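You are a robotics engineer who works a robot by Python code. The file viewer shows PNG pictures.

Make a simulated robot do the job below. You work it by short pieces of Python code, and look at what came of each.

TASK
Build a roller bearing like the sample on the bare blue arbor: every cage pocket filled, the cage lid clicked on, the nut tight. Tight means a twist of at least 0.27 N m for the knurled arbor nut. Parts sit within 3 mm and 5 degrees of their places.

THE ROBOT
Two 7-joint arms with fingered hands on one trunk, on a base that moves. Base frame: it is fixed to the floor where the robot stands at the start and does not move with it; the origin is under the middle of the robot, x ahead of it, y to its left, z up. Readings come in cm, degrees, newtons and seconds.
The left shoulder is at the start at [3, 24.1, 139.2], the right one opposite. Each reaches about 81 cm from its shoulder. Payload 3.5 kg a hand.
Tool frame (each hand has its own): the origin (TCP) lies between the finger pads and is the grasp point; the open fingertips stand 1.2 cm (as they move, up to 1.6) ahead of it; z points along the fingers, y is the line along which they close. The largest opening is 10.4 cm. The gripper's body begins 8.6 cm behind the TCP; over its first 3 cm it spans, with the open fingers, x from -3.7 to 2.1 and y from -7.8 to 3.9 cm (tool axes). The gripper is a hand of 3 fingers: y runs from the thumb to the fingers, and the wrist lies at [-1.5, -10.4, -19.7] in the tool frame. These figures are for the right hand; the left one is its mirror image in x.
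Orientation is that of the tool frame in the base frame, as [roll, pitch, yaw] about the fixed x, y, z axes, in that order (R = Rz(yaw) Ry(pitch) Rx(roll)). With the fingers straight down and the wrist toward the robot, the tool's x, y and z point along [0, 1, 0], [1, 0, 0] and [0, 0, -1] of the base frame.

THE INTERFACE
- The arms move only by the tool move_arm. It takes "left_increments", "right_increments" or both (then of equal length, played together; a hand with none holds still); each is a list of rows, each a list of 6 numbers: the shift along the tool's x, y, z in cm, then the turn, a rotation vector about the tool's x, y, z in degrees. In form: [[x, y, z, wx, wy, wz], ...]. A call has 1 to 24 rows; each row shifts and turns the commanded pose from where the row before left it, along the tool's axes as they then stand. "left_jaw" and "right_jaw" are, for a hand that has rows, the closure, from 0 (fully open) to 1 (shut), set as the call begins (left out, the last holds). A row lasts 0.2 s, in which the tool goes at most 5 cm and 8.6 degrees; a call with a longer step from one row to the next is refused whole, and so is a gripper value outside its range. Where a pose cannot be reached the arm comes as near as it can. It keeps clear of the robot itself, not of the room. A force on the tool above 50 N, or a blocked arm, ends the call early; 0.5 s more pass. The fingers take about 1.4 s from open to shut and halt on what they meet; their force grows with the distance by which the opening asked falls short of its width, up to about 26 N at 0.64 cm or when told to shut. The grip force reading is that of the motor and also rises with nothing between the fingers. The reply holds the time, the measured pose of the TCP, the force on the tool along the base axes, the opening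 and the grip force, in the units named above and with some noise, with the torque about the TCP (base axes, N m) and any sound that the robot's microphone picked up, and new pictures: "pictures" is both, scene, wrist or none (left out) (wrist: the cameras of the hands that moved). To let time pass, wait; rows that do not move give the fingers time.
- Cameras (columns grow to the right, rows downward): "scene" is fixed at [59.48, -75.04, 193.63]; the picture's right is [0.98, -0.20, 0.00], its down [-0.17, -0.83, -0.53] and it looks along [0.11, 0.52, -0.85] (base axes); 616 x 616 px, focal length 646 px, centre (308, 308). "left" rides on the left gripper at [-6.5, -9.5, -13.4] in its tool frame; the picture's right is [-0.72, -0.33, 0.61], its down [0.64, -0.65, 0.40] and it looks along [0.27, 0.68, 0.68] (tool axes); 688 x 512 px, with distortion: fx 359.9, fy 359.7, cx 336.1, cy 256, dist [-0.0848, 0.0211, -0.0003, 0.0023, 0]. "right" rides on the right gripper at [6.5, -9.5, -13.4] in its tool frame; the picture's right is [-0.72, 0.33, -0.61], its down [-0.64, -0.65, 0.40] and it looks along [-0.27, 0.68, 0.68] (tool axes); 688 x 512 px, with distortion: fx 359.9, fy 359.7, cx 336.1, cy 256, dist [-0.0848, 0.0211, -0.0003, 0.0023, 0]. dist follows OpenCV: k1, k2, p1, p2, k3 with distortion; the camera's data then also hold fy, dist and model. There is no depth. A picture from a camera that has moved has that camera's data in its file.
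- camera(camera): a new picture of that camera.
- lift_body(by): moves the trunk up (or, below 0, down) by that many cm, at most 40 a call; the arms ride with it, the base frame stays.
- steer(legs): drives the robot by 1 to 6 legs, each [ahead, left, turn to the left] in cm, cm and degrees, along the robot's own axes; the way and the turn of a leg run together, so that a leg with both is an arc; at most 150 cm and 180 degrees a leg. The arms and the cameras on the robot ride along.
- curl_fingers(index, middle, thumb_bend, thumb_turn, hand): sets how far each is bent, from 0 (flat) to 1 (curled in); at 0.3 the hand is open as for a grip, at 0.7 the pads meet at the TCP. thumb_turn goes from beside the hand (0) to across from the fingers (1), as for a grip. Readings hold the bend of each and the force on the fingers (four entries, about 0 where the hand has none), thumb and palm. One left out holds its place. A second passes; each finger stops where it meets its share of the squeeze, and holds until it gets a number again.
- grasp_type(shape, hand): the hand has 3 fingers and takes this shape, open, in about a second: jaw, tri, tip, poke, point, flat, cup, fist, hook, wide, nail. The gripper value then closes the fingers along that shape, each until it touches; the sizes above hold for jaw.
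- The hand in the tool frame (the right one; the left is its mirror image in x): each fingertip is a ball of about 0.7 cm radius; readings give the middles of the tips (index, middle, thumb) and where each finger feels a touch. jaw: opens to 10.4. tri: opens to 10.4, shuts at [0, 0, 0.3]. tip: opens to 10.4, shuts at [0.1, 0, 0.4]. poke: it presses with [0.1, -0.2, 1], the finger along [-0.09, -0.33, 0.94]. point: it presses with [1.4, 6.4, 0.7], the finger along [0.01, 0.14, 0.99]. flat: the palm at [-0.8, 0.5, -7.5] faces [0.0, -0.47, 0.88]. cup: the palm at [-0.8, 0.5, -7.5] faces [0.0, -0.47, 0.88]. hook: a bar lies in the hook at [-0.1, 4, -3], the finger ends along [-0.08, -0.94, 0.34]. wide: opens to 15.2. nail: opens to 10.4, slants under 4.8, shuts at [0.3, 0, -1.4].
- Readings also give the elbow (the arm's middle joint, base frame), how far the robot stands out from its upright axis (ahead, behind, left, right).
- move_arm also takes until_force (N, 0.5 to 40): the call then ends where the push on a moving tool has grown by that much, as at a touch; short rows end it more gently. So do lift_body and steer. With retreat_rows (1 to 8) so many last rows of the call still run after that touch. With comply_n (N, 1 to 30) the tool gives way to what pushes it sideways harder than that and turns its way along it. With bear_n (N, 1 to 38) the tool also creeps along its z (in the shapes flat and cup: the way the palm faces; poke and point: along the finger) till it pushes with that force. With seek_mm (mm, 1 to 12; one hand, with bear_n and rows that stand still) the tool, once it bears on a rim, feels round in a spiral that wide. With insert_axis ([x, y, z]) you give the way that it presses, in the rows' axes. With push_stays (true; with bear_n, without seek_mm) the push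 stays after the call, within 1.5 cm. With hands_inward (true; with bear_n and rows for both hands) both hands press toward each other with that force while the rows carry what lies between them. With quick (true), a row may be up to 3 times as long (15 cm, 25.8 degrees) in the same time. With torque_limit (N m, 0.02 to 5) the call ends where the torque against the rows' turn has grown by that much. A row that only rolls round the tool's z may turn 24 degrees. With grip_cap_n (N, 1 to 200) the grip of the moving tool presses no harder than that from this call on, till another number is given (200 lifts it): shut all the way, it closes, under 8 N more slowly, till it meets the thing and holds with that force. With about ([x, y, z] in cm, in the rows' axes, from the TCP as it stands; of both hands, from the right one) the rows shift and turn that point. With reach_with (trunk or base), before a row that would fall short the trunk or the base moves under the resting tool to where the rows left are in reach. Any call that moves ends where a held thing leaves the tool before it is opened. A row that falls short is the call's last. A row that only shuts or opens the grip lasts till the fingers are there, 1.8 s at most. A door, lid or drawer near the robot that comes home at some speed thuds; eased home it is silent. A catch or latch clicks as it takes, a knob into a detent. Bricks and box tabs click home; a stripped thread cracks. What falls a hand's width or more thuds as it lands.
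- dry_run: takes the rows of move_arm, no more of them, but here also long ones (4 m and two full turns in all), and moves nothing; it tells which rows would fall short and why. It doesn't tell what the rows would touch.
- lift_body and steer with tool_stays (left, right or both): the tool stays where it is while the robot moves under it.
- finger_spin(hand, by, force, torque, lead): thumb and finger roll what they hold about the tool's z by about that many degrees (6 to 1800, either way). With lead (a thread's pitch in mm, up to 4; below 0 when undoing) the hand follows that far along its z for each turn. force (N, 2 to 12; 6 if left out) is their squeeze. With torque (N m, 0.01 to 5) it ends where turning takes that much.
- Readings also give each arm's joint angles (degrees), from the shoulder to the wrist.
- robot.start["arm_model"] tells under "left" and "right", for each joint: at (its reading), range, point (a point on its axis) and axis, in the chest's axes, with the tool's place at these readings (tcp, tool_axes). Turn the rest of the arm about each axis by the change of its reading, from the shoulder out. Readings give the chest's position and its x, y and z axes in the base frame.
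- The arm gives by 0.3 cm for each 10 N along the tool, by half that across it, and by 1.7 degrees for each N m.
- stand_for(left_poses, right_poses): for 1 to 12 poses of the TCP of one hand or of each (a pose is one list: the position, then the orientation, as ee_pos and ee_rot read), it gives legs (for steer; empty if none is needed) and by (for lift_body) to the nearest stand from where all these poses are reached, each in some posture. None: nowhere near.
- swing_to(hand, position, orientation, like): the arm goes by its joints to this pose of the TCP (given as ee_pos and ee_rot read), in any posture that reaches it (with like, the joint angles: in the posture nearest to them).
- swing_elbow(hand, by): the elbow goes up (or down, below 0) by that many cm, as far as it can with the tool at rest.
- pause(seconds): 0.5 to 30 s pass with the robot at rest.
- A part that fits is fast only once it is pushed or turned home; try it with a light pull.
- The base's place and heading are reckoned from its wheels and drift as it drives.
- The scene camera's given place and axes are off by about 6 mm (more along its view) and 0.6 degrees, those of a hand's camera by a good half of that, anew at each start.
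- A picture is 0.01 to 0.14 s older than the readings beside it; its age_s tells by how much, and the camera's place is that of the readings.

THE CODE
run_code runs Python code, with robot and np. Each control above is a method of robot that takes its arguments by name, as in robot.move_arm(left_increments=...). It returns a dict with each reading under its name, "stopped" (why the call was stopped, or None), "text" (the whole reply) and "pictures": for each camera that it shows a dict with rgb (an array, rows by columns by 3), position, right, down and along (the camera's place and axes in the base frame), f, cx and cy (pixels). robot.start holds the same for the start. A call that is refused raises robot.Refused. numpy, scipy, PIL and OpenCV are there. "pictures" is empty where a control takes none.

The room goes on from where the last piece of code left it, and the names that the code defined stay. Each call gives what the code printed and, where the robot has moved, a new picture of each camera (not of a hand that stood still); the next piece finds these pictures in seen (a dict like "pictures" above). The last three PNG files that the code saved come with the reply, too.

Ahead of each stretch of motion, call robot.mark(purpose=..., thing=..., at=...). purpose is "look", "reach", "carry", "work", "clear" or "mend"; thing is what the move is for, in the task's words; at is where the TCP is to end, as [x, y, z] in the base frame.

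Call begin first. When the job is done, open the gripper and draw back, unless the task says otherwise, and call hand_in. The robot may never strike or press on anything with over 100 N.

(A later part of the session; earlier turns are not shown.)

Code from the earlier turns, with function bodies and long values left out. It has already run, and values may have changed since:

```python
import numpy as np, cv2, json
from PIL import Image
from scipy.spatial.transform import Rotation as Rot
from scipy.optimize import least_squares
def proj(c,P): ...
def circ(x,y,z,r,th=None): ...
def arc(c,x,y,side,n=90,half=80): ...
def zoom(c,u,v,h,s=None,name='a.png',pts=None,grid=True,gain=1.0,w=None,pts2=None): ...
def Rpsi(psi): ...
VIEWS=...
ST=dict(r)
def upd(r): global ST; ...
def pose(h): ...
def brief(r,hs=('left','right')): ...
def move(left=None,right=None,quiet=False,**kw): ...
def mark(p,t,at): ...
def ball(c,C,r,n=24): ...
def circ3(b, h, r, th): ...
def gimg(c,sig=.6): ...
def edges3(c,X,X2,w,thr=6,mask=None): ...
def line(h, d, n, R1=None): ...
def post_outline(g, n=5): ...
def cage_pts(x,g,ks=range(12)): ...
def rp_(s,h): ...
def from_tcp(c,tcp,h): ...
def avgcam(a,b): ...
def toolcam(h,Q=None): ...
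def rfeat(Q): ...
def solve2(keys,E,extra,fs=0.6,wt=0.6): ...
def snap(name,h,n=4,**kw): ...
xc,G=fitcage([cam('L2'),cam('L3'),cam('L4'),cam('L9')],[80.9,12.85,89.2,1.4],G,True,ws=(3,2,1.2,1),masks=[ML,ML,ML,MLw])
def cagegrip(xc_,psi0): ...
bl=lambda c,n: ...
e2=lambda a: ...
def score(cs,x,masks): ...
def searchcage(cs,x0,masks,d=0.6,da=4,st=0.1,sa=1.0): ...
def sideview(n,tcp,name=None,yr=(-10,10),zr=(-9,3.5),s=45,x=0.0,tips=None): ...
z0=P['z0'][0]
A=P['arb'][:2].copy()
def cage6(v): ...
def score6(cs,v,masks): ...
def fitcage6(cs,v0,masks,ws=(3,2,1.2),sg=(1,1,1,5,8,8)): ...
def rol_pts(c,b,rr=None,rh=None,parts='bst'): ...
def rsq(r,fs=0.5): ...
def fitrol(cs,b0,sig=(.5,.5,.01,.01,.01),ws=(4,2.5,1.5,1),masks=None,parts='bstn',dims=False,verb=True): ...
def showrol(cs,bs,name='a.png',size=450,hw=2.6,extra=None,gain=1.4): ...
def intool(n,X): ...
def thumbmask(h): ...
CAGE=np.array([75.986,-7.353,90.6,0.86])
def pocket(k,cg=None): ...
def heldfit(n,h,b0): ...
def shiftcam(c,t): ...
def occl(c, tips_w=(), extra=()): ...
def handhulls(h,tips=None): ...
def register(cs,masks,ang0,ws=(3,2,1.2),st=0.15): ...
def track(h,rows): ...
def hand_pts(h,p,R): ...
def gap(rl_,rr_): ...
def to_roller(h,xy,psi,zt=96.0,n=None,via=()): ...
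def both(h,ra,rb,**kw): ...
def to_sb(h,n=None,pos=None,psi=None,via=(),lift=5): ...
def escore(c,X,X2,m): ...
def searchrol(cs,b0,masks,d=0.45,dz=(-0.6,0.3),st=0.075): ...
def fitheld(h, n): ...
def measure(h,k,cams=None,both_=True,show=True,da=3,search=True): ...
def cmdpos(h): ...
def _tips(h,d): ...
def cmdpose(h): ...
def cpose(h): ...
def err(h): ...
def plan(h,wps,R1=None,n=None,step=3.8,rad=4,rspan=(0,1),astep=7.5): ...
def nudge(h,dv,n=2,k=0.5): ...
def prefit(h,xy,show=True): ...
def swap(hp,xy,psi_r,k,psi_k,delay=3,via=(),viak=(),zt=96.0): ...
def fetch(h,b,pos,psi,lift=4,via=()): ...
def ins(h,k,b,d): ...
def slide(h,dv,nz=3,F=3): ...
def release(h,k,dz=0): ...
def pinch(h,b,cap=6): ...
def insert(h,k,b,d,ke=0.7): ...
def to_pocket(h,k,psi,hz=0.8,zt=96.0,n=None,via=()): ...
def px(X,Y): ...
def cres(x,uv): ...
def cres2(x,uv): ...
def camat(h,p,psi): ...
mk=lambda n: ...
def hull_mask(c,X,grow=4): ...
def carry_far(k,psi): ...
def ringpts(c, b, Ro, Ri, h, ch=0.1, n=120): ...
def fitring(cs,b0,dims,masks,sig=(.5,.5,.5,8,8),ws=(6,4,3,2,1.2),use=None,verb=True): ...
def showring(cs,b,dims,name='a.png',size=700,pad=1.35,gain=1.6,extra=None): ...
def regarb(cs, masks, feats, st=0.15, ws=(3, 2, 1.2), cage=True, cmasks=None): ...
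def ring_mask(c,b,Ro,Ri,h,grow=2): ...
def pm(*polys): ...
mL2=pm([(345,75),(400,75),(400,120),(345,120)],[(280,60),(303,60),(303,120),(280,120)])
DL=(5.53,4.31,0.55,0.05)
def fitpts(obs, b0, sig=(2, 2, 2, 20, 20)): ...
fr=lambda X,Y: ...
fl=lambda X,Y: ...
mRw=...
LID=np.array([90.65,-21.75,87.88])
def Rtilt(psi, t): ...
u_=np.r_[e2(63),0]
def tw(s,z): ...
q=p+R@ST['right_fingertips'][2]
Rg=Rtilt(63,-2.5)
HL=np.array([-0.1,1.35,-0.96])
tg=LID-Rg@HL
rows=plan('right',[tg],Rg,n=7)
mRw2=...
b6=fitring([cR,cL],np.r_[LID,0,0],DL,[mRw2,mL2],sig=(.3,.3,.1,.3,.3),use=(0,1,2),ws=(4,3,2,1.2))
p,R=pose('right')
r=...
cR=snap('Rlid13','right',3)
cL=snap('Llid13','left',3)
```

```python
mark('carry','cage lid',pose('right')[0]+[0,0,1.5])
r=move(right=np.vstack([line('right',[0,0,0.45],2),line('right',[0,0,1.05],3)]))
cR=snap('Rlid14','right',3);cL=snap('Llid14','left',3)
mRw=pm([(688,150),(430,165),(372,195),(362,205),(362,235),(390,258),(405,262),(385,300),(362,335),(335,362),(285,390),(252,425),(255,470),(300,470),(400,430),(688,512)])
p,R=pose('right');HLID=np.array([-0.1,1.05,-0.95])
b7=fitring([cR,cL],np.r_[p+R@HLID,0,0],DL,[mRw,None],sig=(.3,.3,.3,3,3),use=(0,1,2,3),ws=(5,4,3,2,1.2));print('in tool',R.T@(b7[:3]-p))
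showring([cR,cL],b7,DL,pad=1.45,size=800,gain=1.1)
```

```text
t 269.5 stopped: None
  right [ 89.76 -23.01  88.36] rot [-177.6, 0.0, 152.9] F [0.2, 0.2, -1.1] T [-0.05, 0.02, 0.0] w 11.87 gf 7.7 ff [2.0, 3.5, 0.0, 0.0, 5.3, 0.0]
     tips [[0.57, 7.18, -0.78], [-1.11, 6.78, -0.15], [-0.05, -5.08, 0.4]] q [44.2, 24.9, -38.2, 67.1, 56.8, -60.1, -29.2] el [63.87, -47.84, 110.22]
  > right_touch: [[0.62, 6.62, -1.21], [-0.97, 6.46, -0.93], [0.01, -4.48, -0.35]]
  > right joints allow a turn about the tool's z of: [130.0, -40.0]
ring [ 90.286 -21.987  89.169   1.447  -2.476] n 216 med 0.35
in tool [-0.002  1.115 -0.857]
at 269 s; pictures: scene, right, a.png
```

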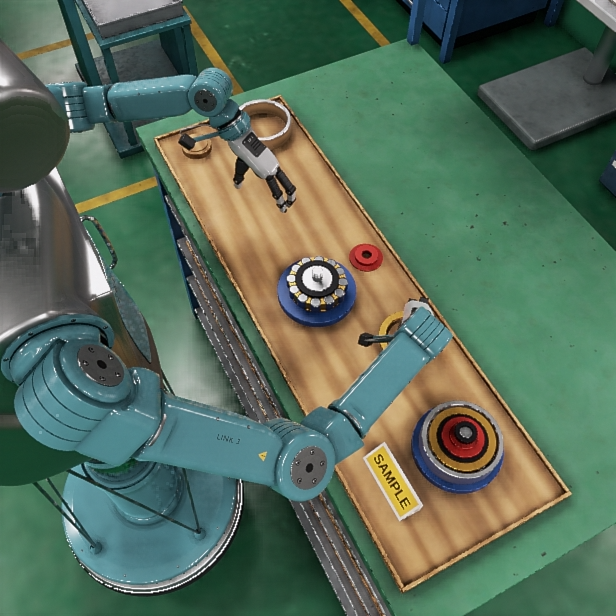

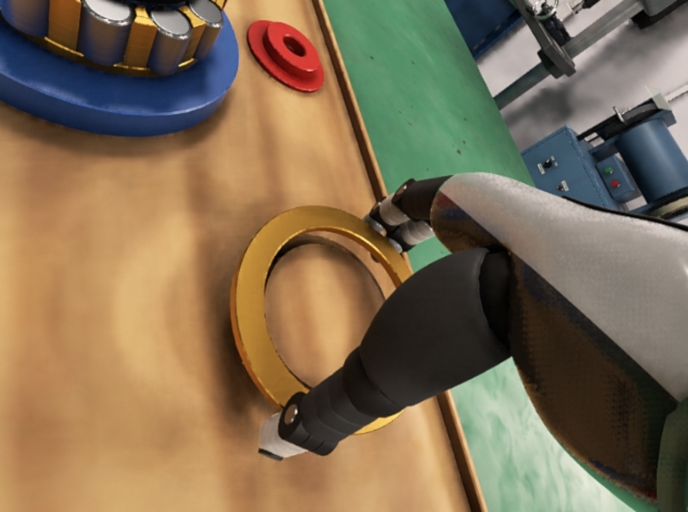

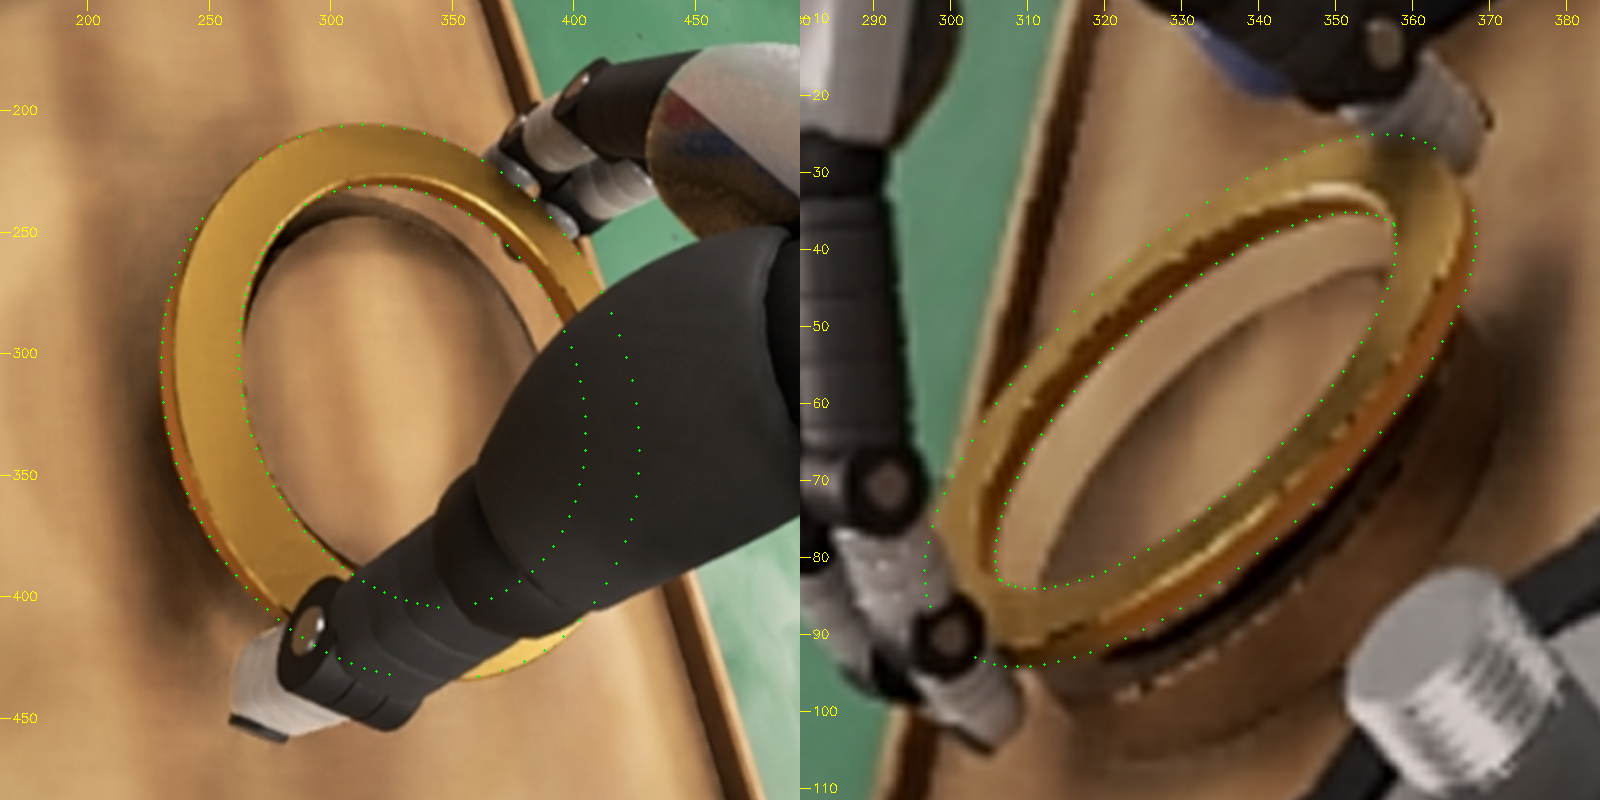

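```python
r=upd(robot.pause(seconds=1.2));brief(r,('right',))
cR2=snap('Rlid15','right',3);cL2=snap('Llid15','left',3)
b8_=fitring([cR2,cL2],b7,DL,[mRw,None],sig=(.3,.3,.3,3,3),use=(0,1,2,3),ws=(3,2,1.2));p,R=pose('right');print('in tool',R.T@(b8_[:3]-p))
ims=[zoom(c,340,58,50,s=7,name=None,gain=1.3) for c in (cL,cL2)]
ims2=[zoom(c,310,385,70,s=5,name=None,gain=1.3) for c in (cR,cR2)]
Image.fromarray(np.vstack([np.hstack(ims),np.hstack(ims2)])).save('a.png')
```

```text
t 270.7 stopped: None
  right [ 89.75 -22.99  88.37] rot [-177.6, 0.0, 153.0] F [0.5, 0.2, -2.7] T [-0.02, -0.01, -0.03] w 12.08 gf 7.4 ff [2.0, 3.5, 0.1, 0.0, 5.3, 0.0]
     tips [[0.57, 7.18, -0.78], [-1.11, 6.78, -0.15], [-0.05, -5.08, 0.4]] q [44.2, 24.8, -38.2, 67.1, 56.8, -60.1, -29.2] el [63.87, -47.84, 110.22]
  > left_mean force: [0.15, 0.14, -0.03]
  > right_mean force: [0.07, -0.26, -2.0]
  > right_touch: [[0.59, 6.64, -1.18], [-0.94, 6.5, -0.86], [0.02, -4.5, -0.47]]
ring [ 90.305 -21.977  89.203   1.308  -2.282] n 215 med 0.31
in tool [-0.034  1.118 -0.88 ]
at 271 s; pictures: scene, a.png
```

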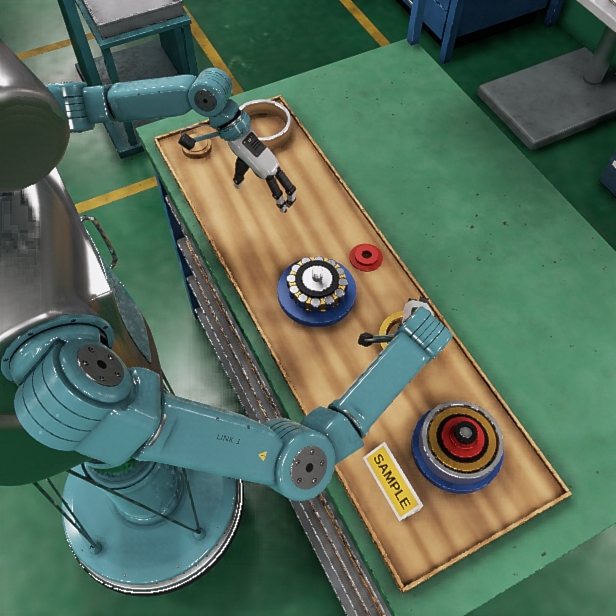

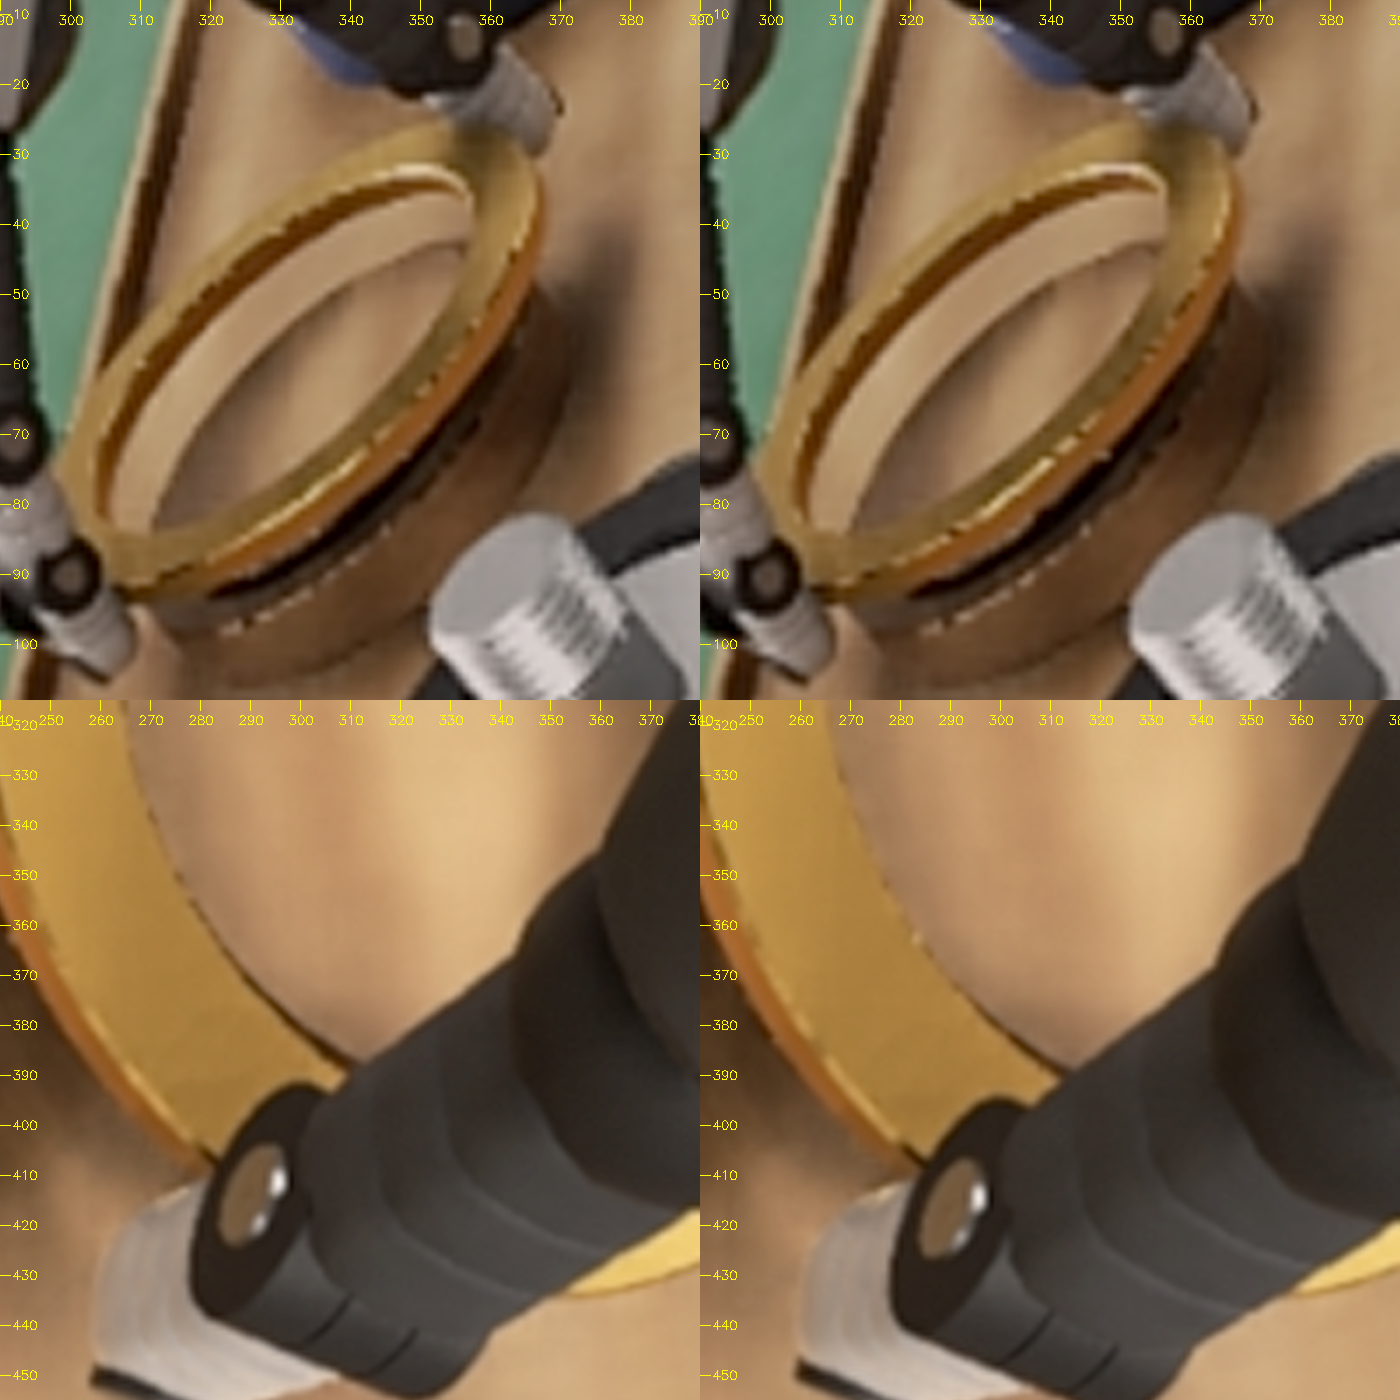

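```python
p,R=pose('right');HLID=np.array([-0.02,1.12,-0.87])
RL_in=R.T@Rot.from_rotvec(np.radians([1.35,-2.35,0])).as_matrix();nL=RL_in[:,2];print('lid normal in tool',nL)
def align(R,n_tool,n_world):
    a=R@n_tool;v=np.cross(a,n_world);return Rot.from_rotvec(v/np.linalg.norm(v)*np.arcsin(np.linalg.norm(v))).as_matrix()@R
tl_=np.radians(6);nW=np.r_[-np.sin(tl_)*e2(62),np.cos(tl_)]
Rp_=align(Rpsi(62),nL,nW)
ctr=np.r_[A-0.13*e2(62),92.98];tr=ctr-Rp_@HLID
rr=plan('right',[np.r_[p[:2],96.5],np.r_[tr[:2],96.5],tr],Rp_,rad=2.5,step=2.4,rspan=(.2,.8))
print(len(rr),gap(np.zeros_like(rr),rr).min(),tr)
mark('carry','cage lid',tr)
r=move(right=rr)
cR=snap('Rlid16','right',3);cL=snap('Llid16','left',3)
p,R=pose('right');nn=R@nL;b0=np.r_[p+R@HLID,np.degrees(-nn[1]),np.degrees(nn[0])];print(b0)
showring([cR,cL],b0,DL,pad=1.4,size=800,gain=1.2,extra=np.vstack([cage_pts(CAGE,G)[0],circ(*A,91.35,4.2)]))
```

```text
lid normal in tool [ 0.026 -0.081 -0.996]
16 11.6 [75.336 -8.447 92.085]
t 274.3 stopped: None
  right [75.32 -8.53 92.15] rot [179.0, -1.4, 152.3] F [-0.2, 0.5, -2.2] T [-0.03, 0.01, 0.0] w 12.11 gf 7.3 ff [1.8, 3.4, 0.0, 0.0, 5.2, 0.1]
     tips [[0.59, 7.2, -0.55], [-1.11, 6.78, -0.15], [0.08, -5.09, 0.24]] q [36.3, 15.8, -47.9, 95.8, 33.0, -67.8, 5.6] el [59.72, -44.04, 106.11]
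  > right_touch: [[0.55, 6.47, -1.11], [-0.97, 6.55, -0.91], [0.12, -4.52, -0.31]]
  > right joints allow a turn about the tool's z of: [80.0, -100.0]
[75.87  -7.571 93.039  4.97  -2.708]
at 274 s; pictures: scene, right, a.png
```

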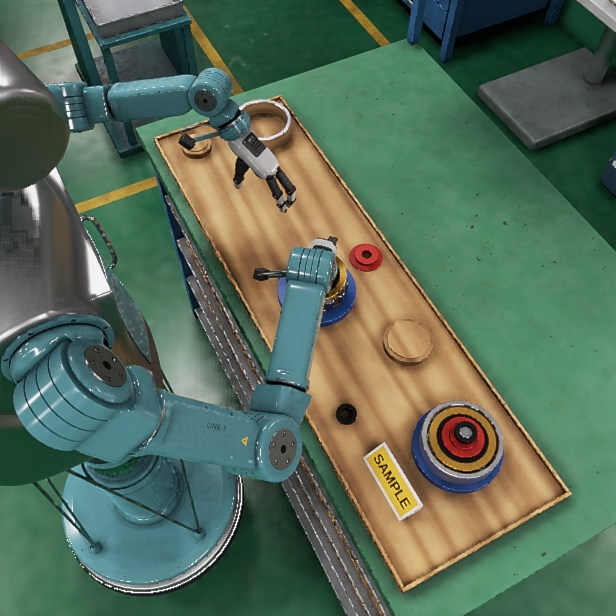

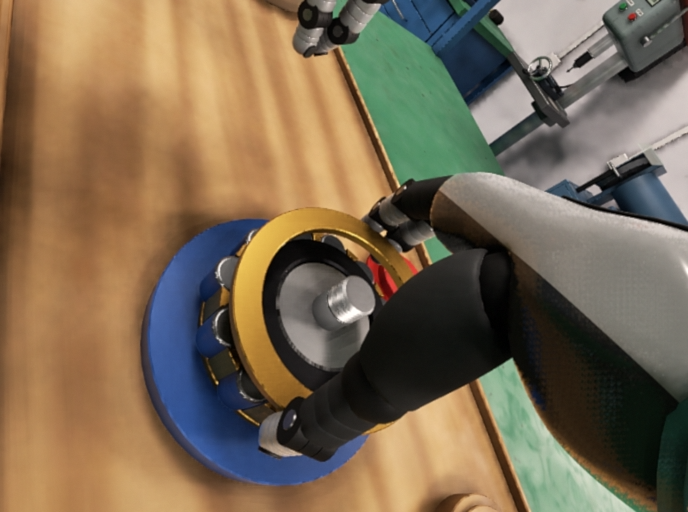

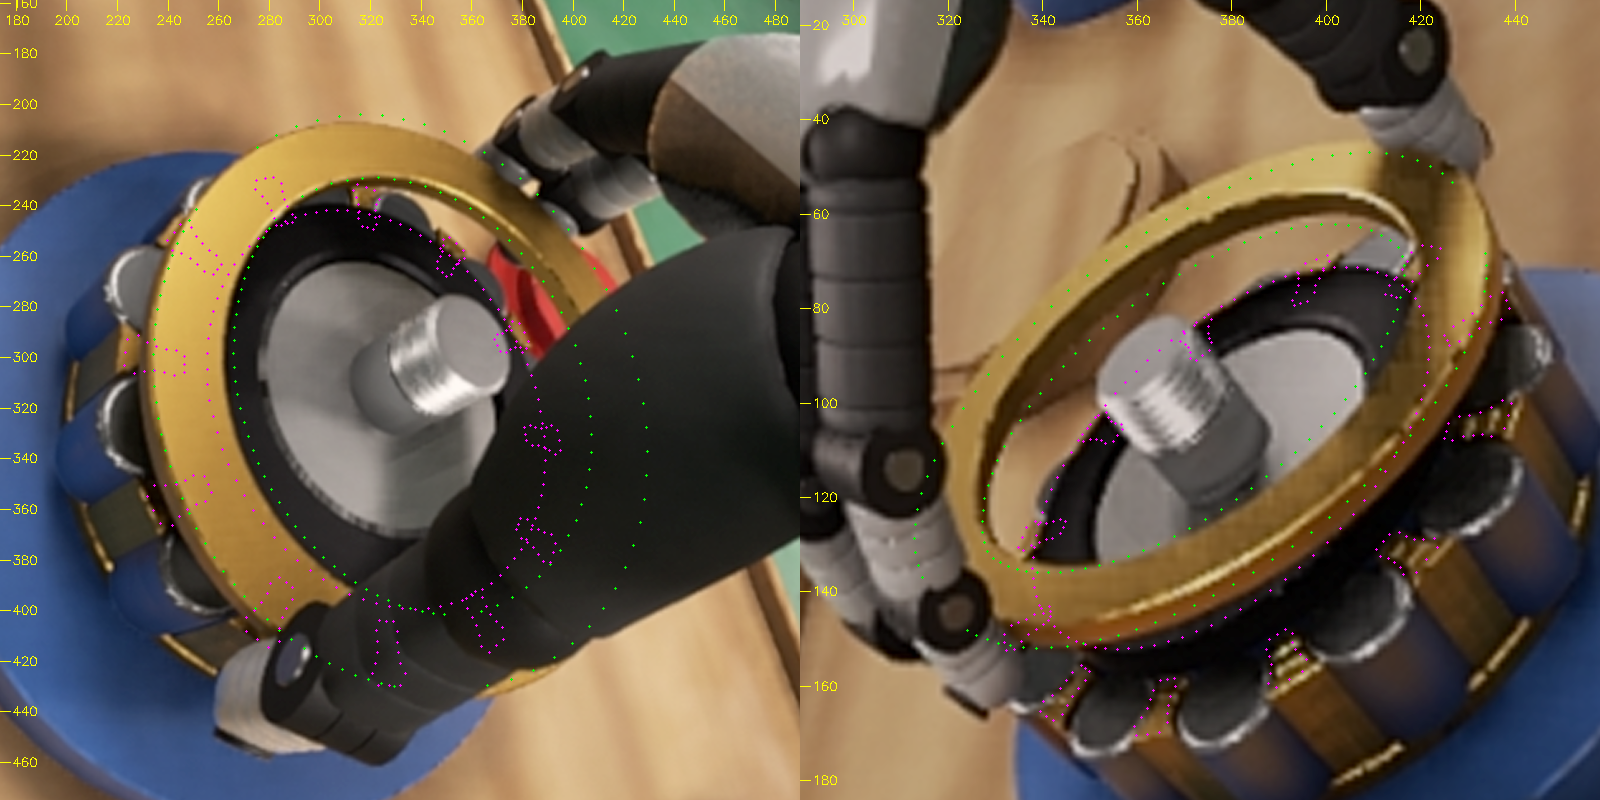

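```python
mRw=pm([(688,150),(430,165),(372,195),(358,215),(362,235),(390,258),(405,262),(385,300),(362,335),(335,362),(285,395),(252,425),(255,465),(330,470),(400,430),(688,512)])
mLh=pm([(270,0),(335,0),(322,110),(345,160),(300,175),(270,160)],[(375,0),(430,0),(440,52),(410,48)])
def studm(c,g=1): return hull_mask(c,np.vstack([circ(*A,91.1,1.0),circ(*A,93.95,1.0)]),g)
def regarb2(cs,masks,st=0.15,ws=(3,2,1.2),feats=((91.2,2.88,'far'),(91.33,4.2,'far'),(87.68,7.75,'far'),(z0,7.79,'near')),cage=False):
    out=[];ts=[]
    for c,m in zip(cs,masks):
        gimg(c);t=np.zeros(3);G_=[]
        for z,r_,sd in feats:
            th=arc(c,*A,sd,n=int(40+12*r_));G_.append((circ(*A,z,r_,th),circ(*A,z,r_,th+1e-3),m|studm(c)|(hull_mask(c,np.vstack([circ(*A,87.7,5.9),circ(*A,91.2,5.9)]),1) if z<89 else False)))
        th=arc(c,*A,'far',n=30);G_.append((circ(*A,93.86,0.86,th),circ(*A,93.86,0.86,th+1e-3),STM.get(id(c),np.zeros((512,688),bool))))
        for w in ws:
            E=[edges3(shiftcam(c,t),X,X2,w,thr=8,mask=mm) for X,X2,mm in G_]
            f=least_squares(lambda t:np.r_[rsq(np.concatenate([np.sum((proj(shiftcam(c,t),g[0])-q)*nn,1)[ok] for g,(ok,q,nn) in zip(G_,E)])),t/st],t,x_scale=st,max_nfev=20);t=f.x
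        print('reg',t,[int(e[0].sum()) for e in E],np.median(np.abs(f.fun[:-3])).round(2));out.append(shiftcam(c,t));ts.append(t)
    return out,ts
STM={}
cs,ts=regarb2([cR,cL],[mRw|ring_mask(cR,b0,5.55,4.3,.55,3),mLh|ring_mask(cL,b0,5.55,4.3,.55,3)])
bl7=fitring(cs,b0+np.r_[ts[0],0,0],DL,[mRw|studm(cs[0]),mLh|studm(cs[1])],sig=(.3,.3,.3,3,3),ws=(4,3,2,1.2))
cb=circ3(bl7,-0.55,0.0,np.zeros(1))[0];d=cb[:2]-A
print('bottom centre',cb,'along',d@e2(62),'across',d@e2(152),'err',err('right'))
showring(cs,bl7,DL,pad=1.3,size=800,gain=1.2,extra=np.vstack([circ(*A,91.2,2.88),circ(*A,91.33,4.2),circ(*A,93.86,.86),circ(*A,87.68,7.75)]))
```

```text
reg [ 0.131 -0.068 -0.105] [14, 21, 0, 44, 11] 0.27
reg [ 0.157 -0.084 -0.057] [23, 26, 3, 64, 15] 0.19
ring [75.934 -7.74  92.971  2.636 -3.943] n 147 med 0.41
bottom centre [75.972 -7.715 92.423] along -0.2843977918600398 across -0.17725856796177042 err [-0.046 -0.089  0.054]
at 274 s; pictures: scene, a.png
```

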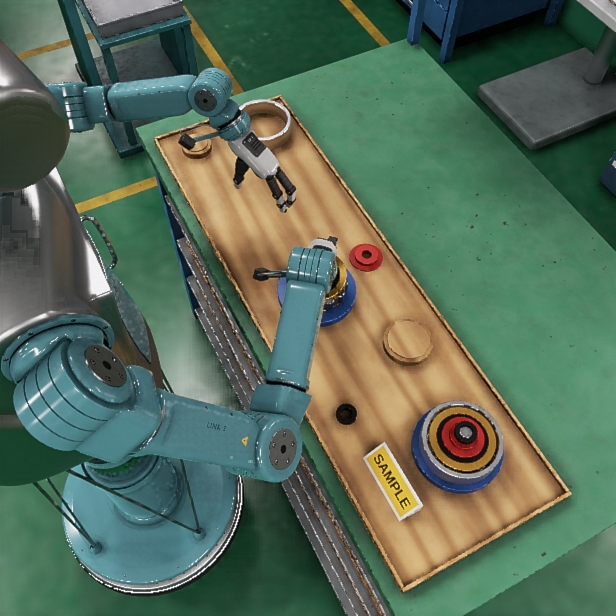

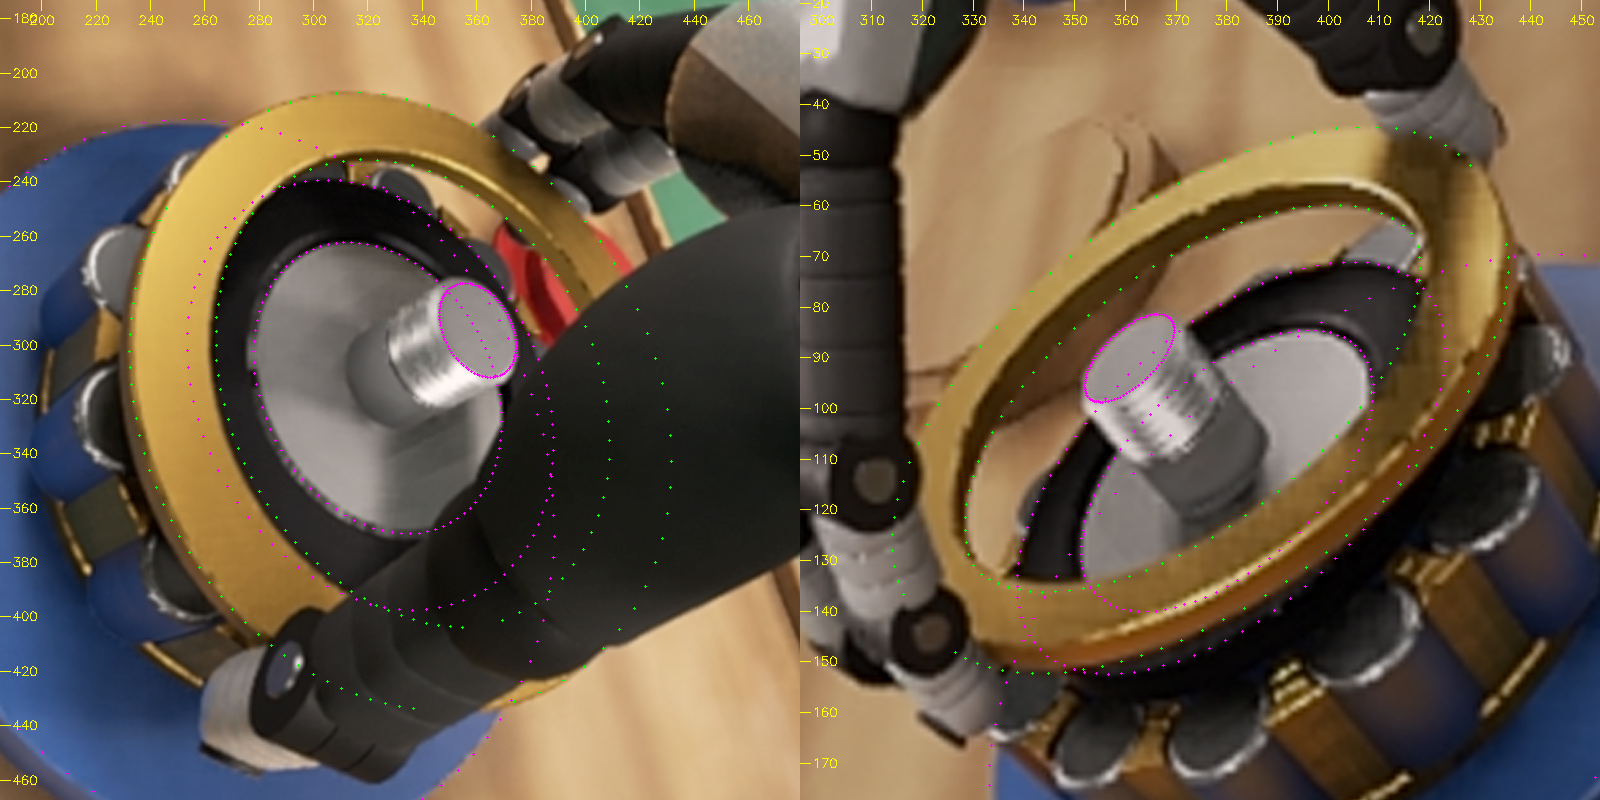

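```python
def fitring2(cs,b0,dims,masks,sig=(.3,.3,.3,3,3),dsig=(.04,.04,.04),ws=(3,2,1.2),use=None):
    v0=np.r_[b0,dims[:3]];v=v0.copy();sg=np.r_[sig,dsig];ch=dims[3]
    for w in ws:
        E=[]
        for c,m in zip(cs,masks):
            for i,(hh,r_,th) in enumerate(ringpts(c,v[:5],*v[5:],ch)):
                if use is not None and i not in use: continue
                ok,q,n=edges3(c,circ3(v,hh,r_,th),circ3(v,hh,r_,th+1e-3),w,mask=m)
                if ok.sum()>2: E.append((c,i,th[ok],q[ok],n[ok]))
        def F(v):
            Ro,Ri,h=v[5:];hr=[(0,Ro-.02),(-h,Ro-.02),(-ch*.7,Ri+.02),(-h+ch*.7,Ri+.02)]
            return np.r_[rsq(np.concatenate([np.sum((proj(c,circ3(v,*hr[i],th))-q)*n,1) for c,i,th,q,n in E])),(v-v0)/sg]
        f=least_squares(F,v,x_scale=sg,max_nfev=30);v=f.x
    print('ring',v,'n',len(f.fun)-8,'med',np.median(np.abs(f.fun[:-8])).round(2));return v,len(f.fun)-8
res_=[]
for s in ([0,0,0,0,0],[-.1,0,0,1.5,1.5],[-.1,.1,0.1,2,1],[0,0,0.1,1,2],[-.15,-.05,0,0,0]):
    v,n=fitring2(cs,bl7+s,(5.53,4.33,0.55,0.05),[mRw|studm(cs[0]),mLh|studm(cs[1])],ws=(4,3,2,1.2));res_.append((n,v))
v=max(res_,key=lambda x:x[0])[1];bl7=v[:5];DL=(*v[5:],0.05)
cb=circ3(bl7,-0.55,0.0,np.zeros(1))[0];d=cb[:2]-A
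print('bottom centre',cb,'along',d@e2(62),'across',d@e2(152))
showring(cs,bl7,DL,pad=1.2,size=800,gain=1.2)
```

```text
ring [75.843 -7.795 92.968  3.386 -5.025  5.554  4.287  0.568] n 198 med 0.24
ring [75.864 -7.796 92.982  3.295 -5.054  5.518  4.307  0.604] n 184 med 0.25
ring [75.79  -7.816 93.056  3.667 -2.176  5.446  4.359  0.471] n 148 med 0.48
ring [75.796 -7.818 93.052  3.62  -2.115  5.45   4.367  0.471] n 145 med 0.47
ring [75.843 -7.795 92.968  3.385 -5.019  5.554  4.287  0.567] n 198 med 0.25
bottom centre [75.891 -7.763 92.421] along -0.3644419623206575 across -0.12905601507903147
at 274 s; pictures: a.png
```

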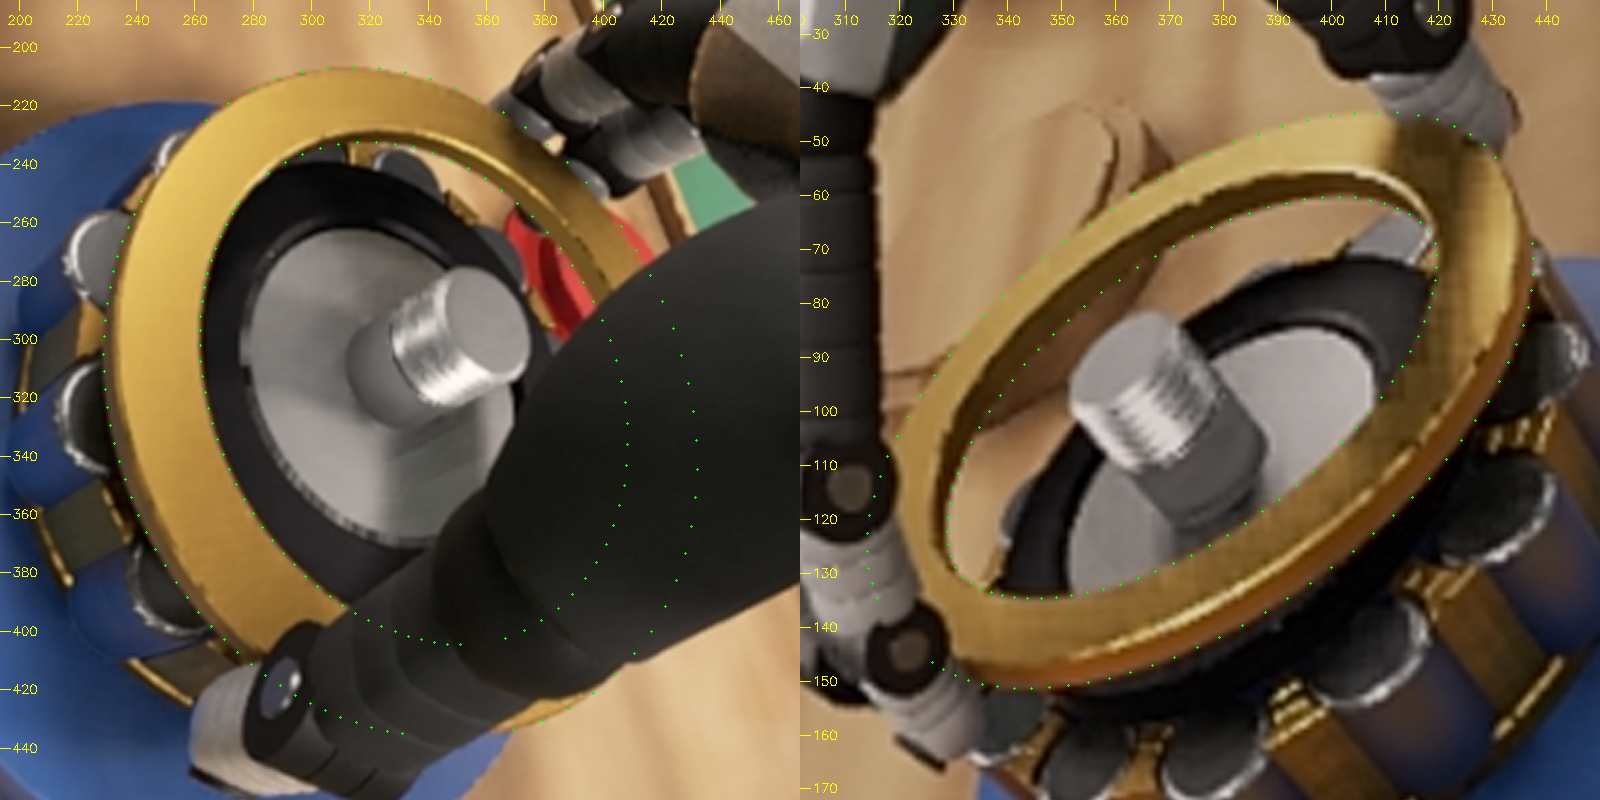

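```python
h='right';p0=pose(h)[0];lat=np.r_[0.11*e2(214)-d,0]+0.7*err(h)*[1,1,0];print(lat)
mark('carry','cage lid',p0+lat+[0,0,-1.2])
rows=np.vstack([line(h,lat+[0,0,-0.3],1),np.zeros((1,6)),line(h,[0,0,-0.95],5)])
r=move(right=rows,until_force=2.5);print(pose(h)[0]-p0)
def measlid(tag,b0,show=True):
    cR=snap('Rlid'+tag,'right',3);cL=snap('Llid'+tag,'left',3)
    p,R=pose('right');tp_=p+np.array(ST['right_fingertips'])@R.T
    mh=hull_mask(cL,np.vstack([ball(tp_[0],0.9),ball(tp_[1],0.9),ball(tp_[0]+[0,0,6],1.3),ball(tp_[1]+[0,0,6],1.3)]),1)|hull_mask(cL,np.vstack([ball(tp_[2],0.9),ball(tp_[2]+[0,0,4],1.4)]),1)
    cs,ts=regarb2([cR,cL],[mRw|ring_mask(cR,b0,5.55,4.3,.55,3),mh|ring_mask(cL,b0,5.55,4.3,.55,3)])
    rs=[fitring2(cs,b0+s,DL,[mRw|studm(cs[0]),mh|studm(cs[1])],dsig=(.005,.005,.005),ws=(4,3,2,1.2),use=(0,1,2)) for s in ([0,0,0,0,0],[0,0,0.15,0,0],[0,0,0,-2,2])]
    b=max(rs,key=lambda x:x[1])[0][:5];cb=circ3(b,-0.55,0.0,np.zeros(1))[0];print('bottom centre',cb,'off',cb[:2]-A,'tilt',np.hypot(*b[3:]),'high side',np.degrees(np.arctan2(b[3],-b[4])))
    if show: showring(cs,b,DL,pad=1.25,size=800,gain=1.3)
    return b,cs
def ball(c,r):
    v=np.array([[np.cos(a)*np.cos(e),np.sin(a)*np.cos(e),np.sin(e)] for a in np.linspace(0,6.28,12) for e in np.linspace(-1.5,1.5,7)]);return np.asarray(c)+r*v
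bl8,cs=measlid('17',bl7+np.r_[pose(h)[0]-p0,0,0])
```

```text
[-0.066  0.259  0.   ]
t 275.4 stopped: stopped in row 3 (right hand): the force on the tool changed by as much as was asked; the commanded pose now lies on the row's line, as far along as the tool got
  right [75.22 -8.48 92.03] rot [179.0, -1.5, 152.3] F [-0.9, 0.2, 0.0] T [-0.09, 0.08, 0.02] w 11.24 gf 7.4 ff [1.1, 2.5, 0.0, 0.0, 3.4, 0.0]
     tips [[0.61, 7.04, -0.55], [-1.07, 6.72, -0.11], [0.06, -5.01, 0.43]] q [36.4, 15.3, -48.1, 95.3, 32.9, -67.7, 5.6] el [59.96, -43.76, 106.39]
  > right_touch: [[0.65, 6.4, -0.84], [-0.96, 6.46, -0.83], [-0.1, -4.51, 0.83]]
  > right joints allow a turn about the tool's z of: [70.0, -100.0]
  > stopped in row 3 (right hand): the force on the tool changed by as much as was asked; the commanded pose now lies on the row's line, as far along as the tool got
[-0.1   0.05 -0.12]
reg [ 0.085 -0.038 -0.17 ] [13, 19, 0, 44, 13] 0.28
reg [ 0.156 -0.068 -0.047] [24, 25, 5, 64, 13] 0.2
ring [75.732 -7.697 92.733  3.484 -7.729  5.553  4.288  0.568] n 100 med 0.51
ring [75.731 -7.691 92.729  3.527 -7.558  5.553  4.288  0.568] n 100 med 0.48
ring [75.73  -7.698 92.728  3.417 -7.354  5.553  4.288  0.568] n 100 med 0.51
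bottom centre [75.806 -7.664 92.189] off [-0.143 -0.284] tilt 8.478275720918816 high side 24.26172499225142
at 275 s; pictures: scene, right, a.png
```

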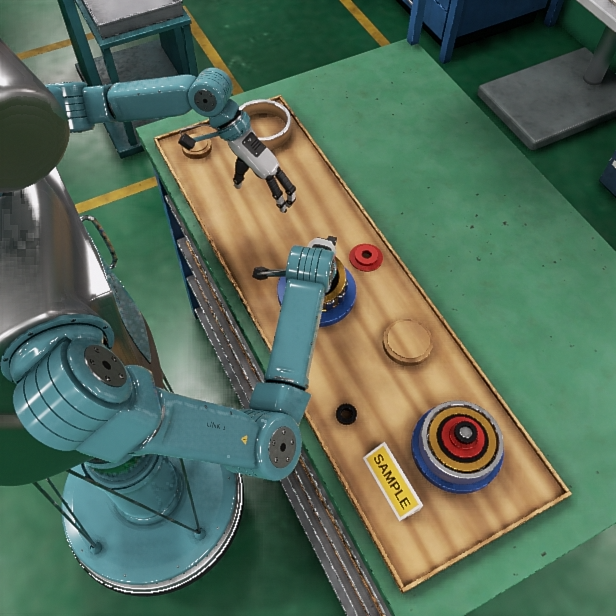

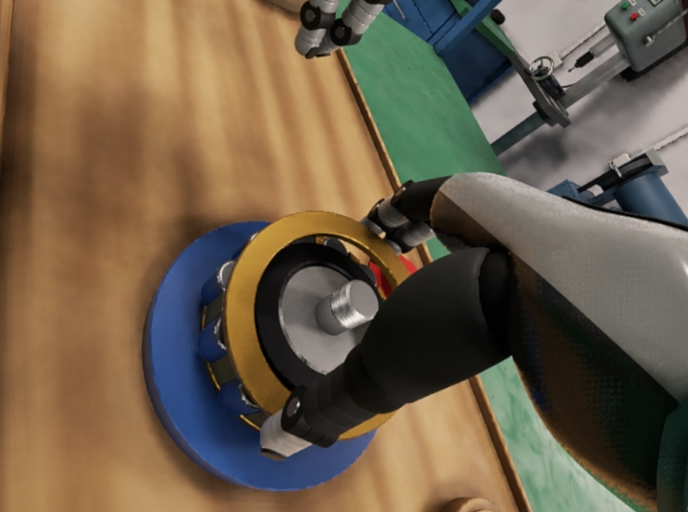

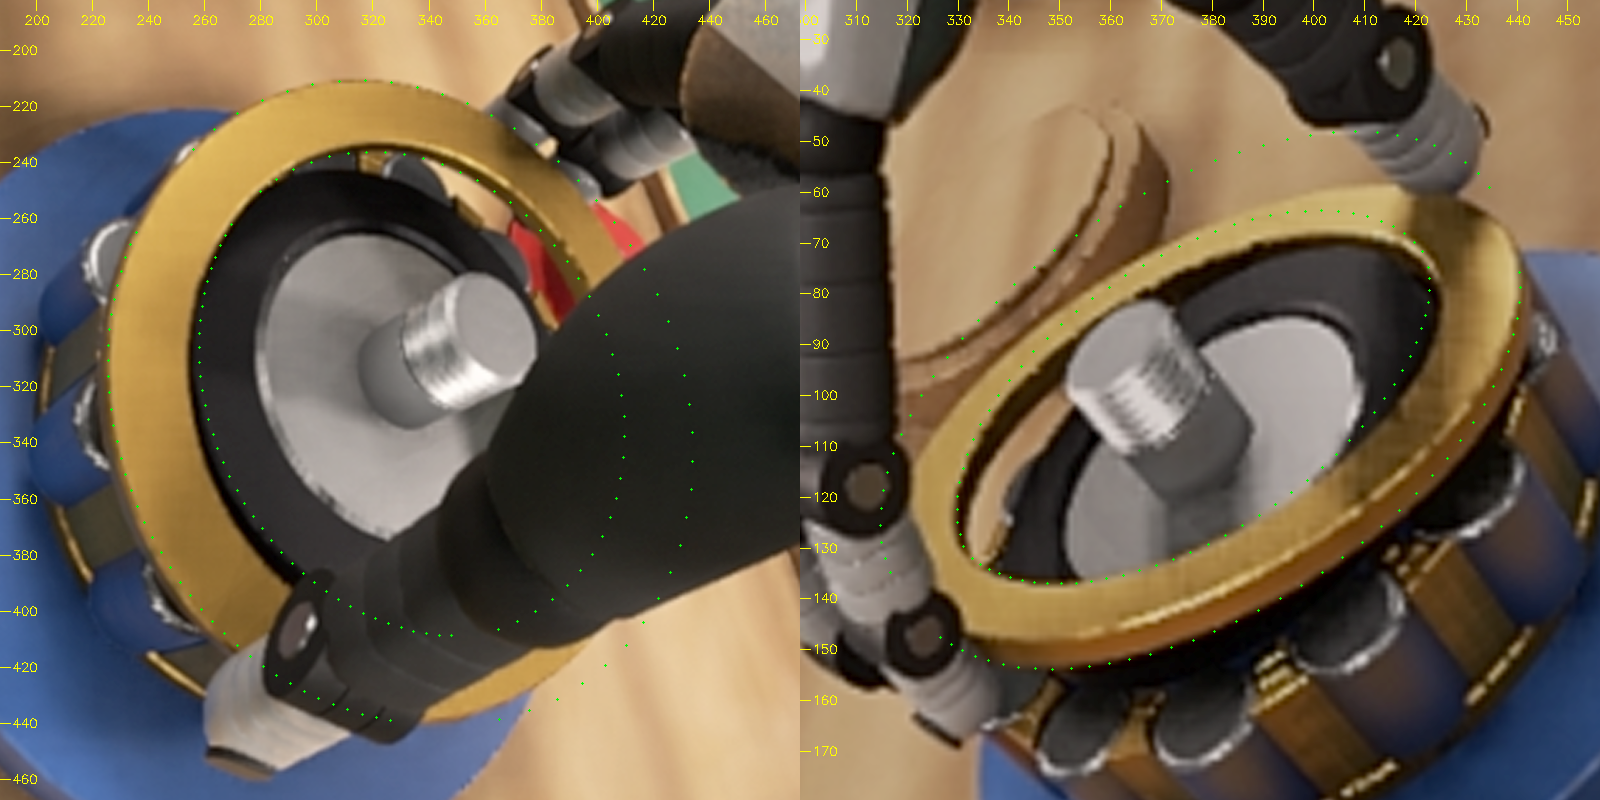

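```python
rs=[]
p,R=pose('right');tp_=p+np.array(ST['right_fingertips'])@R.T;cL=cs[1]
mh=hull_mask(cL,np.vstack([ball(tp_[0],0.9),ball(tp_[1],0.9),ball(tp_[0]+[0,0,6],1.3),ball(tp_[1]+[0,0,6],1.3)]),1)|hull_mask(cL,np.vstack([ball(tp_[2],0.8),ball(tp_[2]+[0,0,4],1.4)]),0)
for t,az in ((11,62),(12,50),(10,70)):
  for sh in (0.2,0.45):
    b_=np.r_[A-sh*e2(62),92.25,t*np.sin(np.radians(az)),-t*np.cos(np.radians(az))]
    rs.append(fitring2(cs,b_,DL,[mRw|studm(cs[0]),mh|studm(cs[1])],dsig=(.005,.005,.005),ws=(5,4,3,2,1.2),use=(0,1,2)))
bl8=max(rs,key=lambda x:x[1])[0][:5];cb=circ3(bl8,-0.55,0.0,np.zeros(1))[0];print('bottom centre',cb,'off',cb[:2]-A,(cb[:2]-A)@e2(62),(cb[:2]-A)@e2(152),'tilt',np.hypot(*bl8[3:]),'high side',np.degrees(np.arctan2(bl8[3],-bl8[4])))
print('tips',tp_+ts[0]*0,[( (q[:2]-A)@e2(62),(q[:2]-A)@e2(152)) for q in tp_])
showring(cs,bl8,DL,pad=1.25,size=800,gain=1.3)
```

```text
ring [75.782 -7.677 92.223  9.79  -6.359  5.553  4.288  0.569] n 154 med 0.24
ring [75.78  -7.677 92.223  9.778 -6.352  5.553  4.288  0.569] n 153 med 0.24
ring [75.781 -7.676 92.224  9.795 -6.375  5.553  4.288  0.569] n 153 med 0.24
ring [75.781 -7.677 92.223  9.788 -6.364  5.553  4.288  0.569] n 153 med 0.24
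ring [75.781 -7.676 92.223  9.781 -6.348  5.553  4.288  0.569] n 155 med 0.25
ring [75.78  -7.676 92.224  9.78  -6.342  5.553  4.288  0.569] n 154 med 0.24
bottom centre [75.842 -7.583 91.685] off [-0.107 -0.203] -0.22929042169478164 -0.0007727894605482618 tilt 11.659934701369798 high side 57.01504451182895
tips [[ 77.963  -1.981  92.719]
 [ 79.295  -3.033  92.229]
 [ 72.83  -12.874  91.514]] [(np.float64(5.71322119381875), np.float64(0.7560723662846116)), (np.float64(5.4096856123186114), np.float64(-0.9133018291018461)), (np.float64(-6.314959586532248), np.float64(0.17442829862555848))]
at 275 s; pictures: a.png
```

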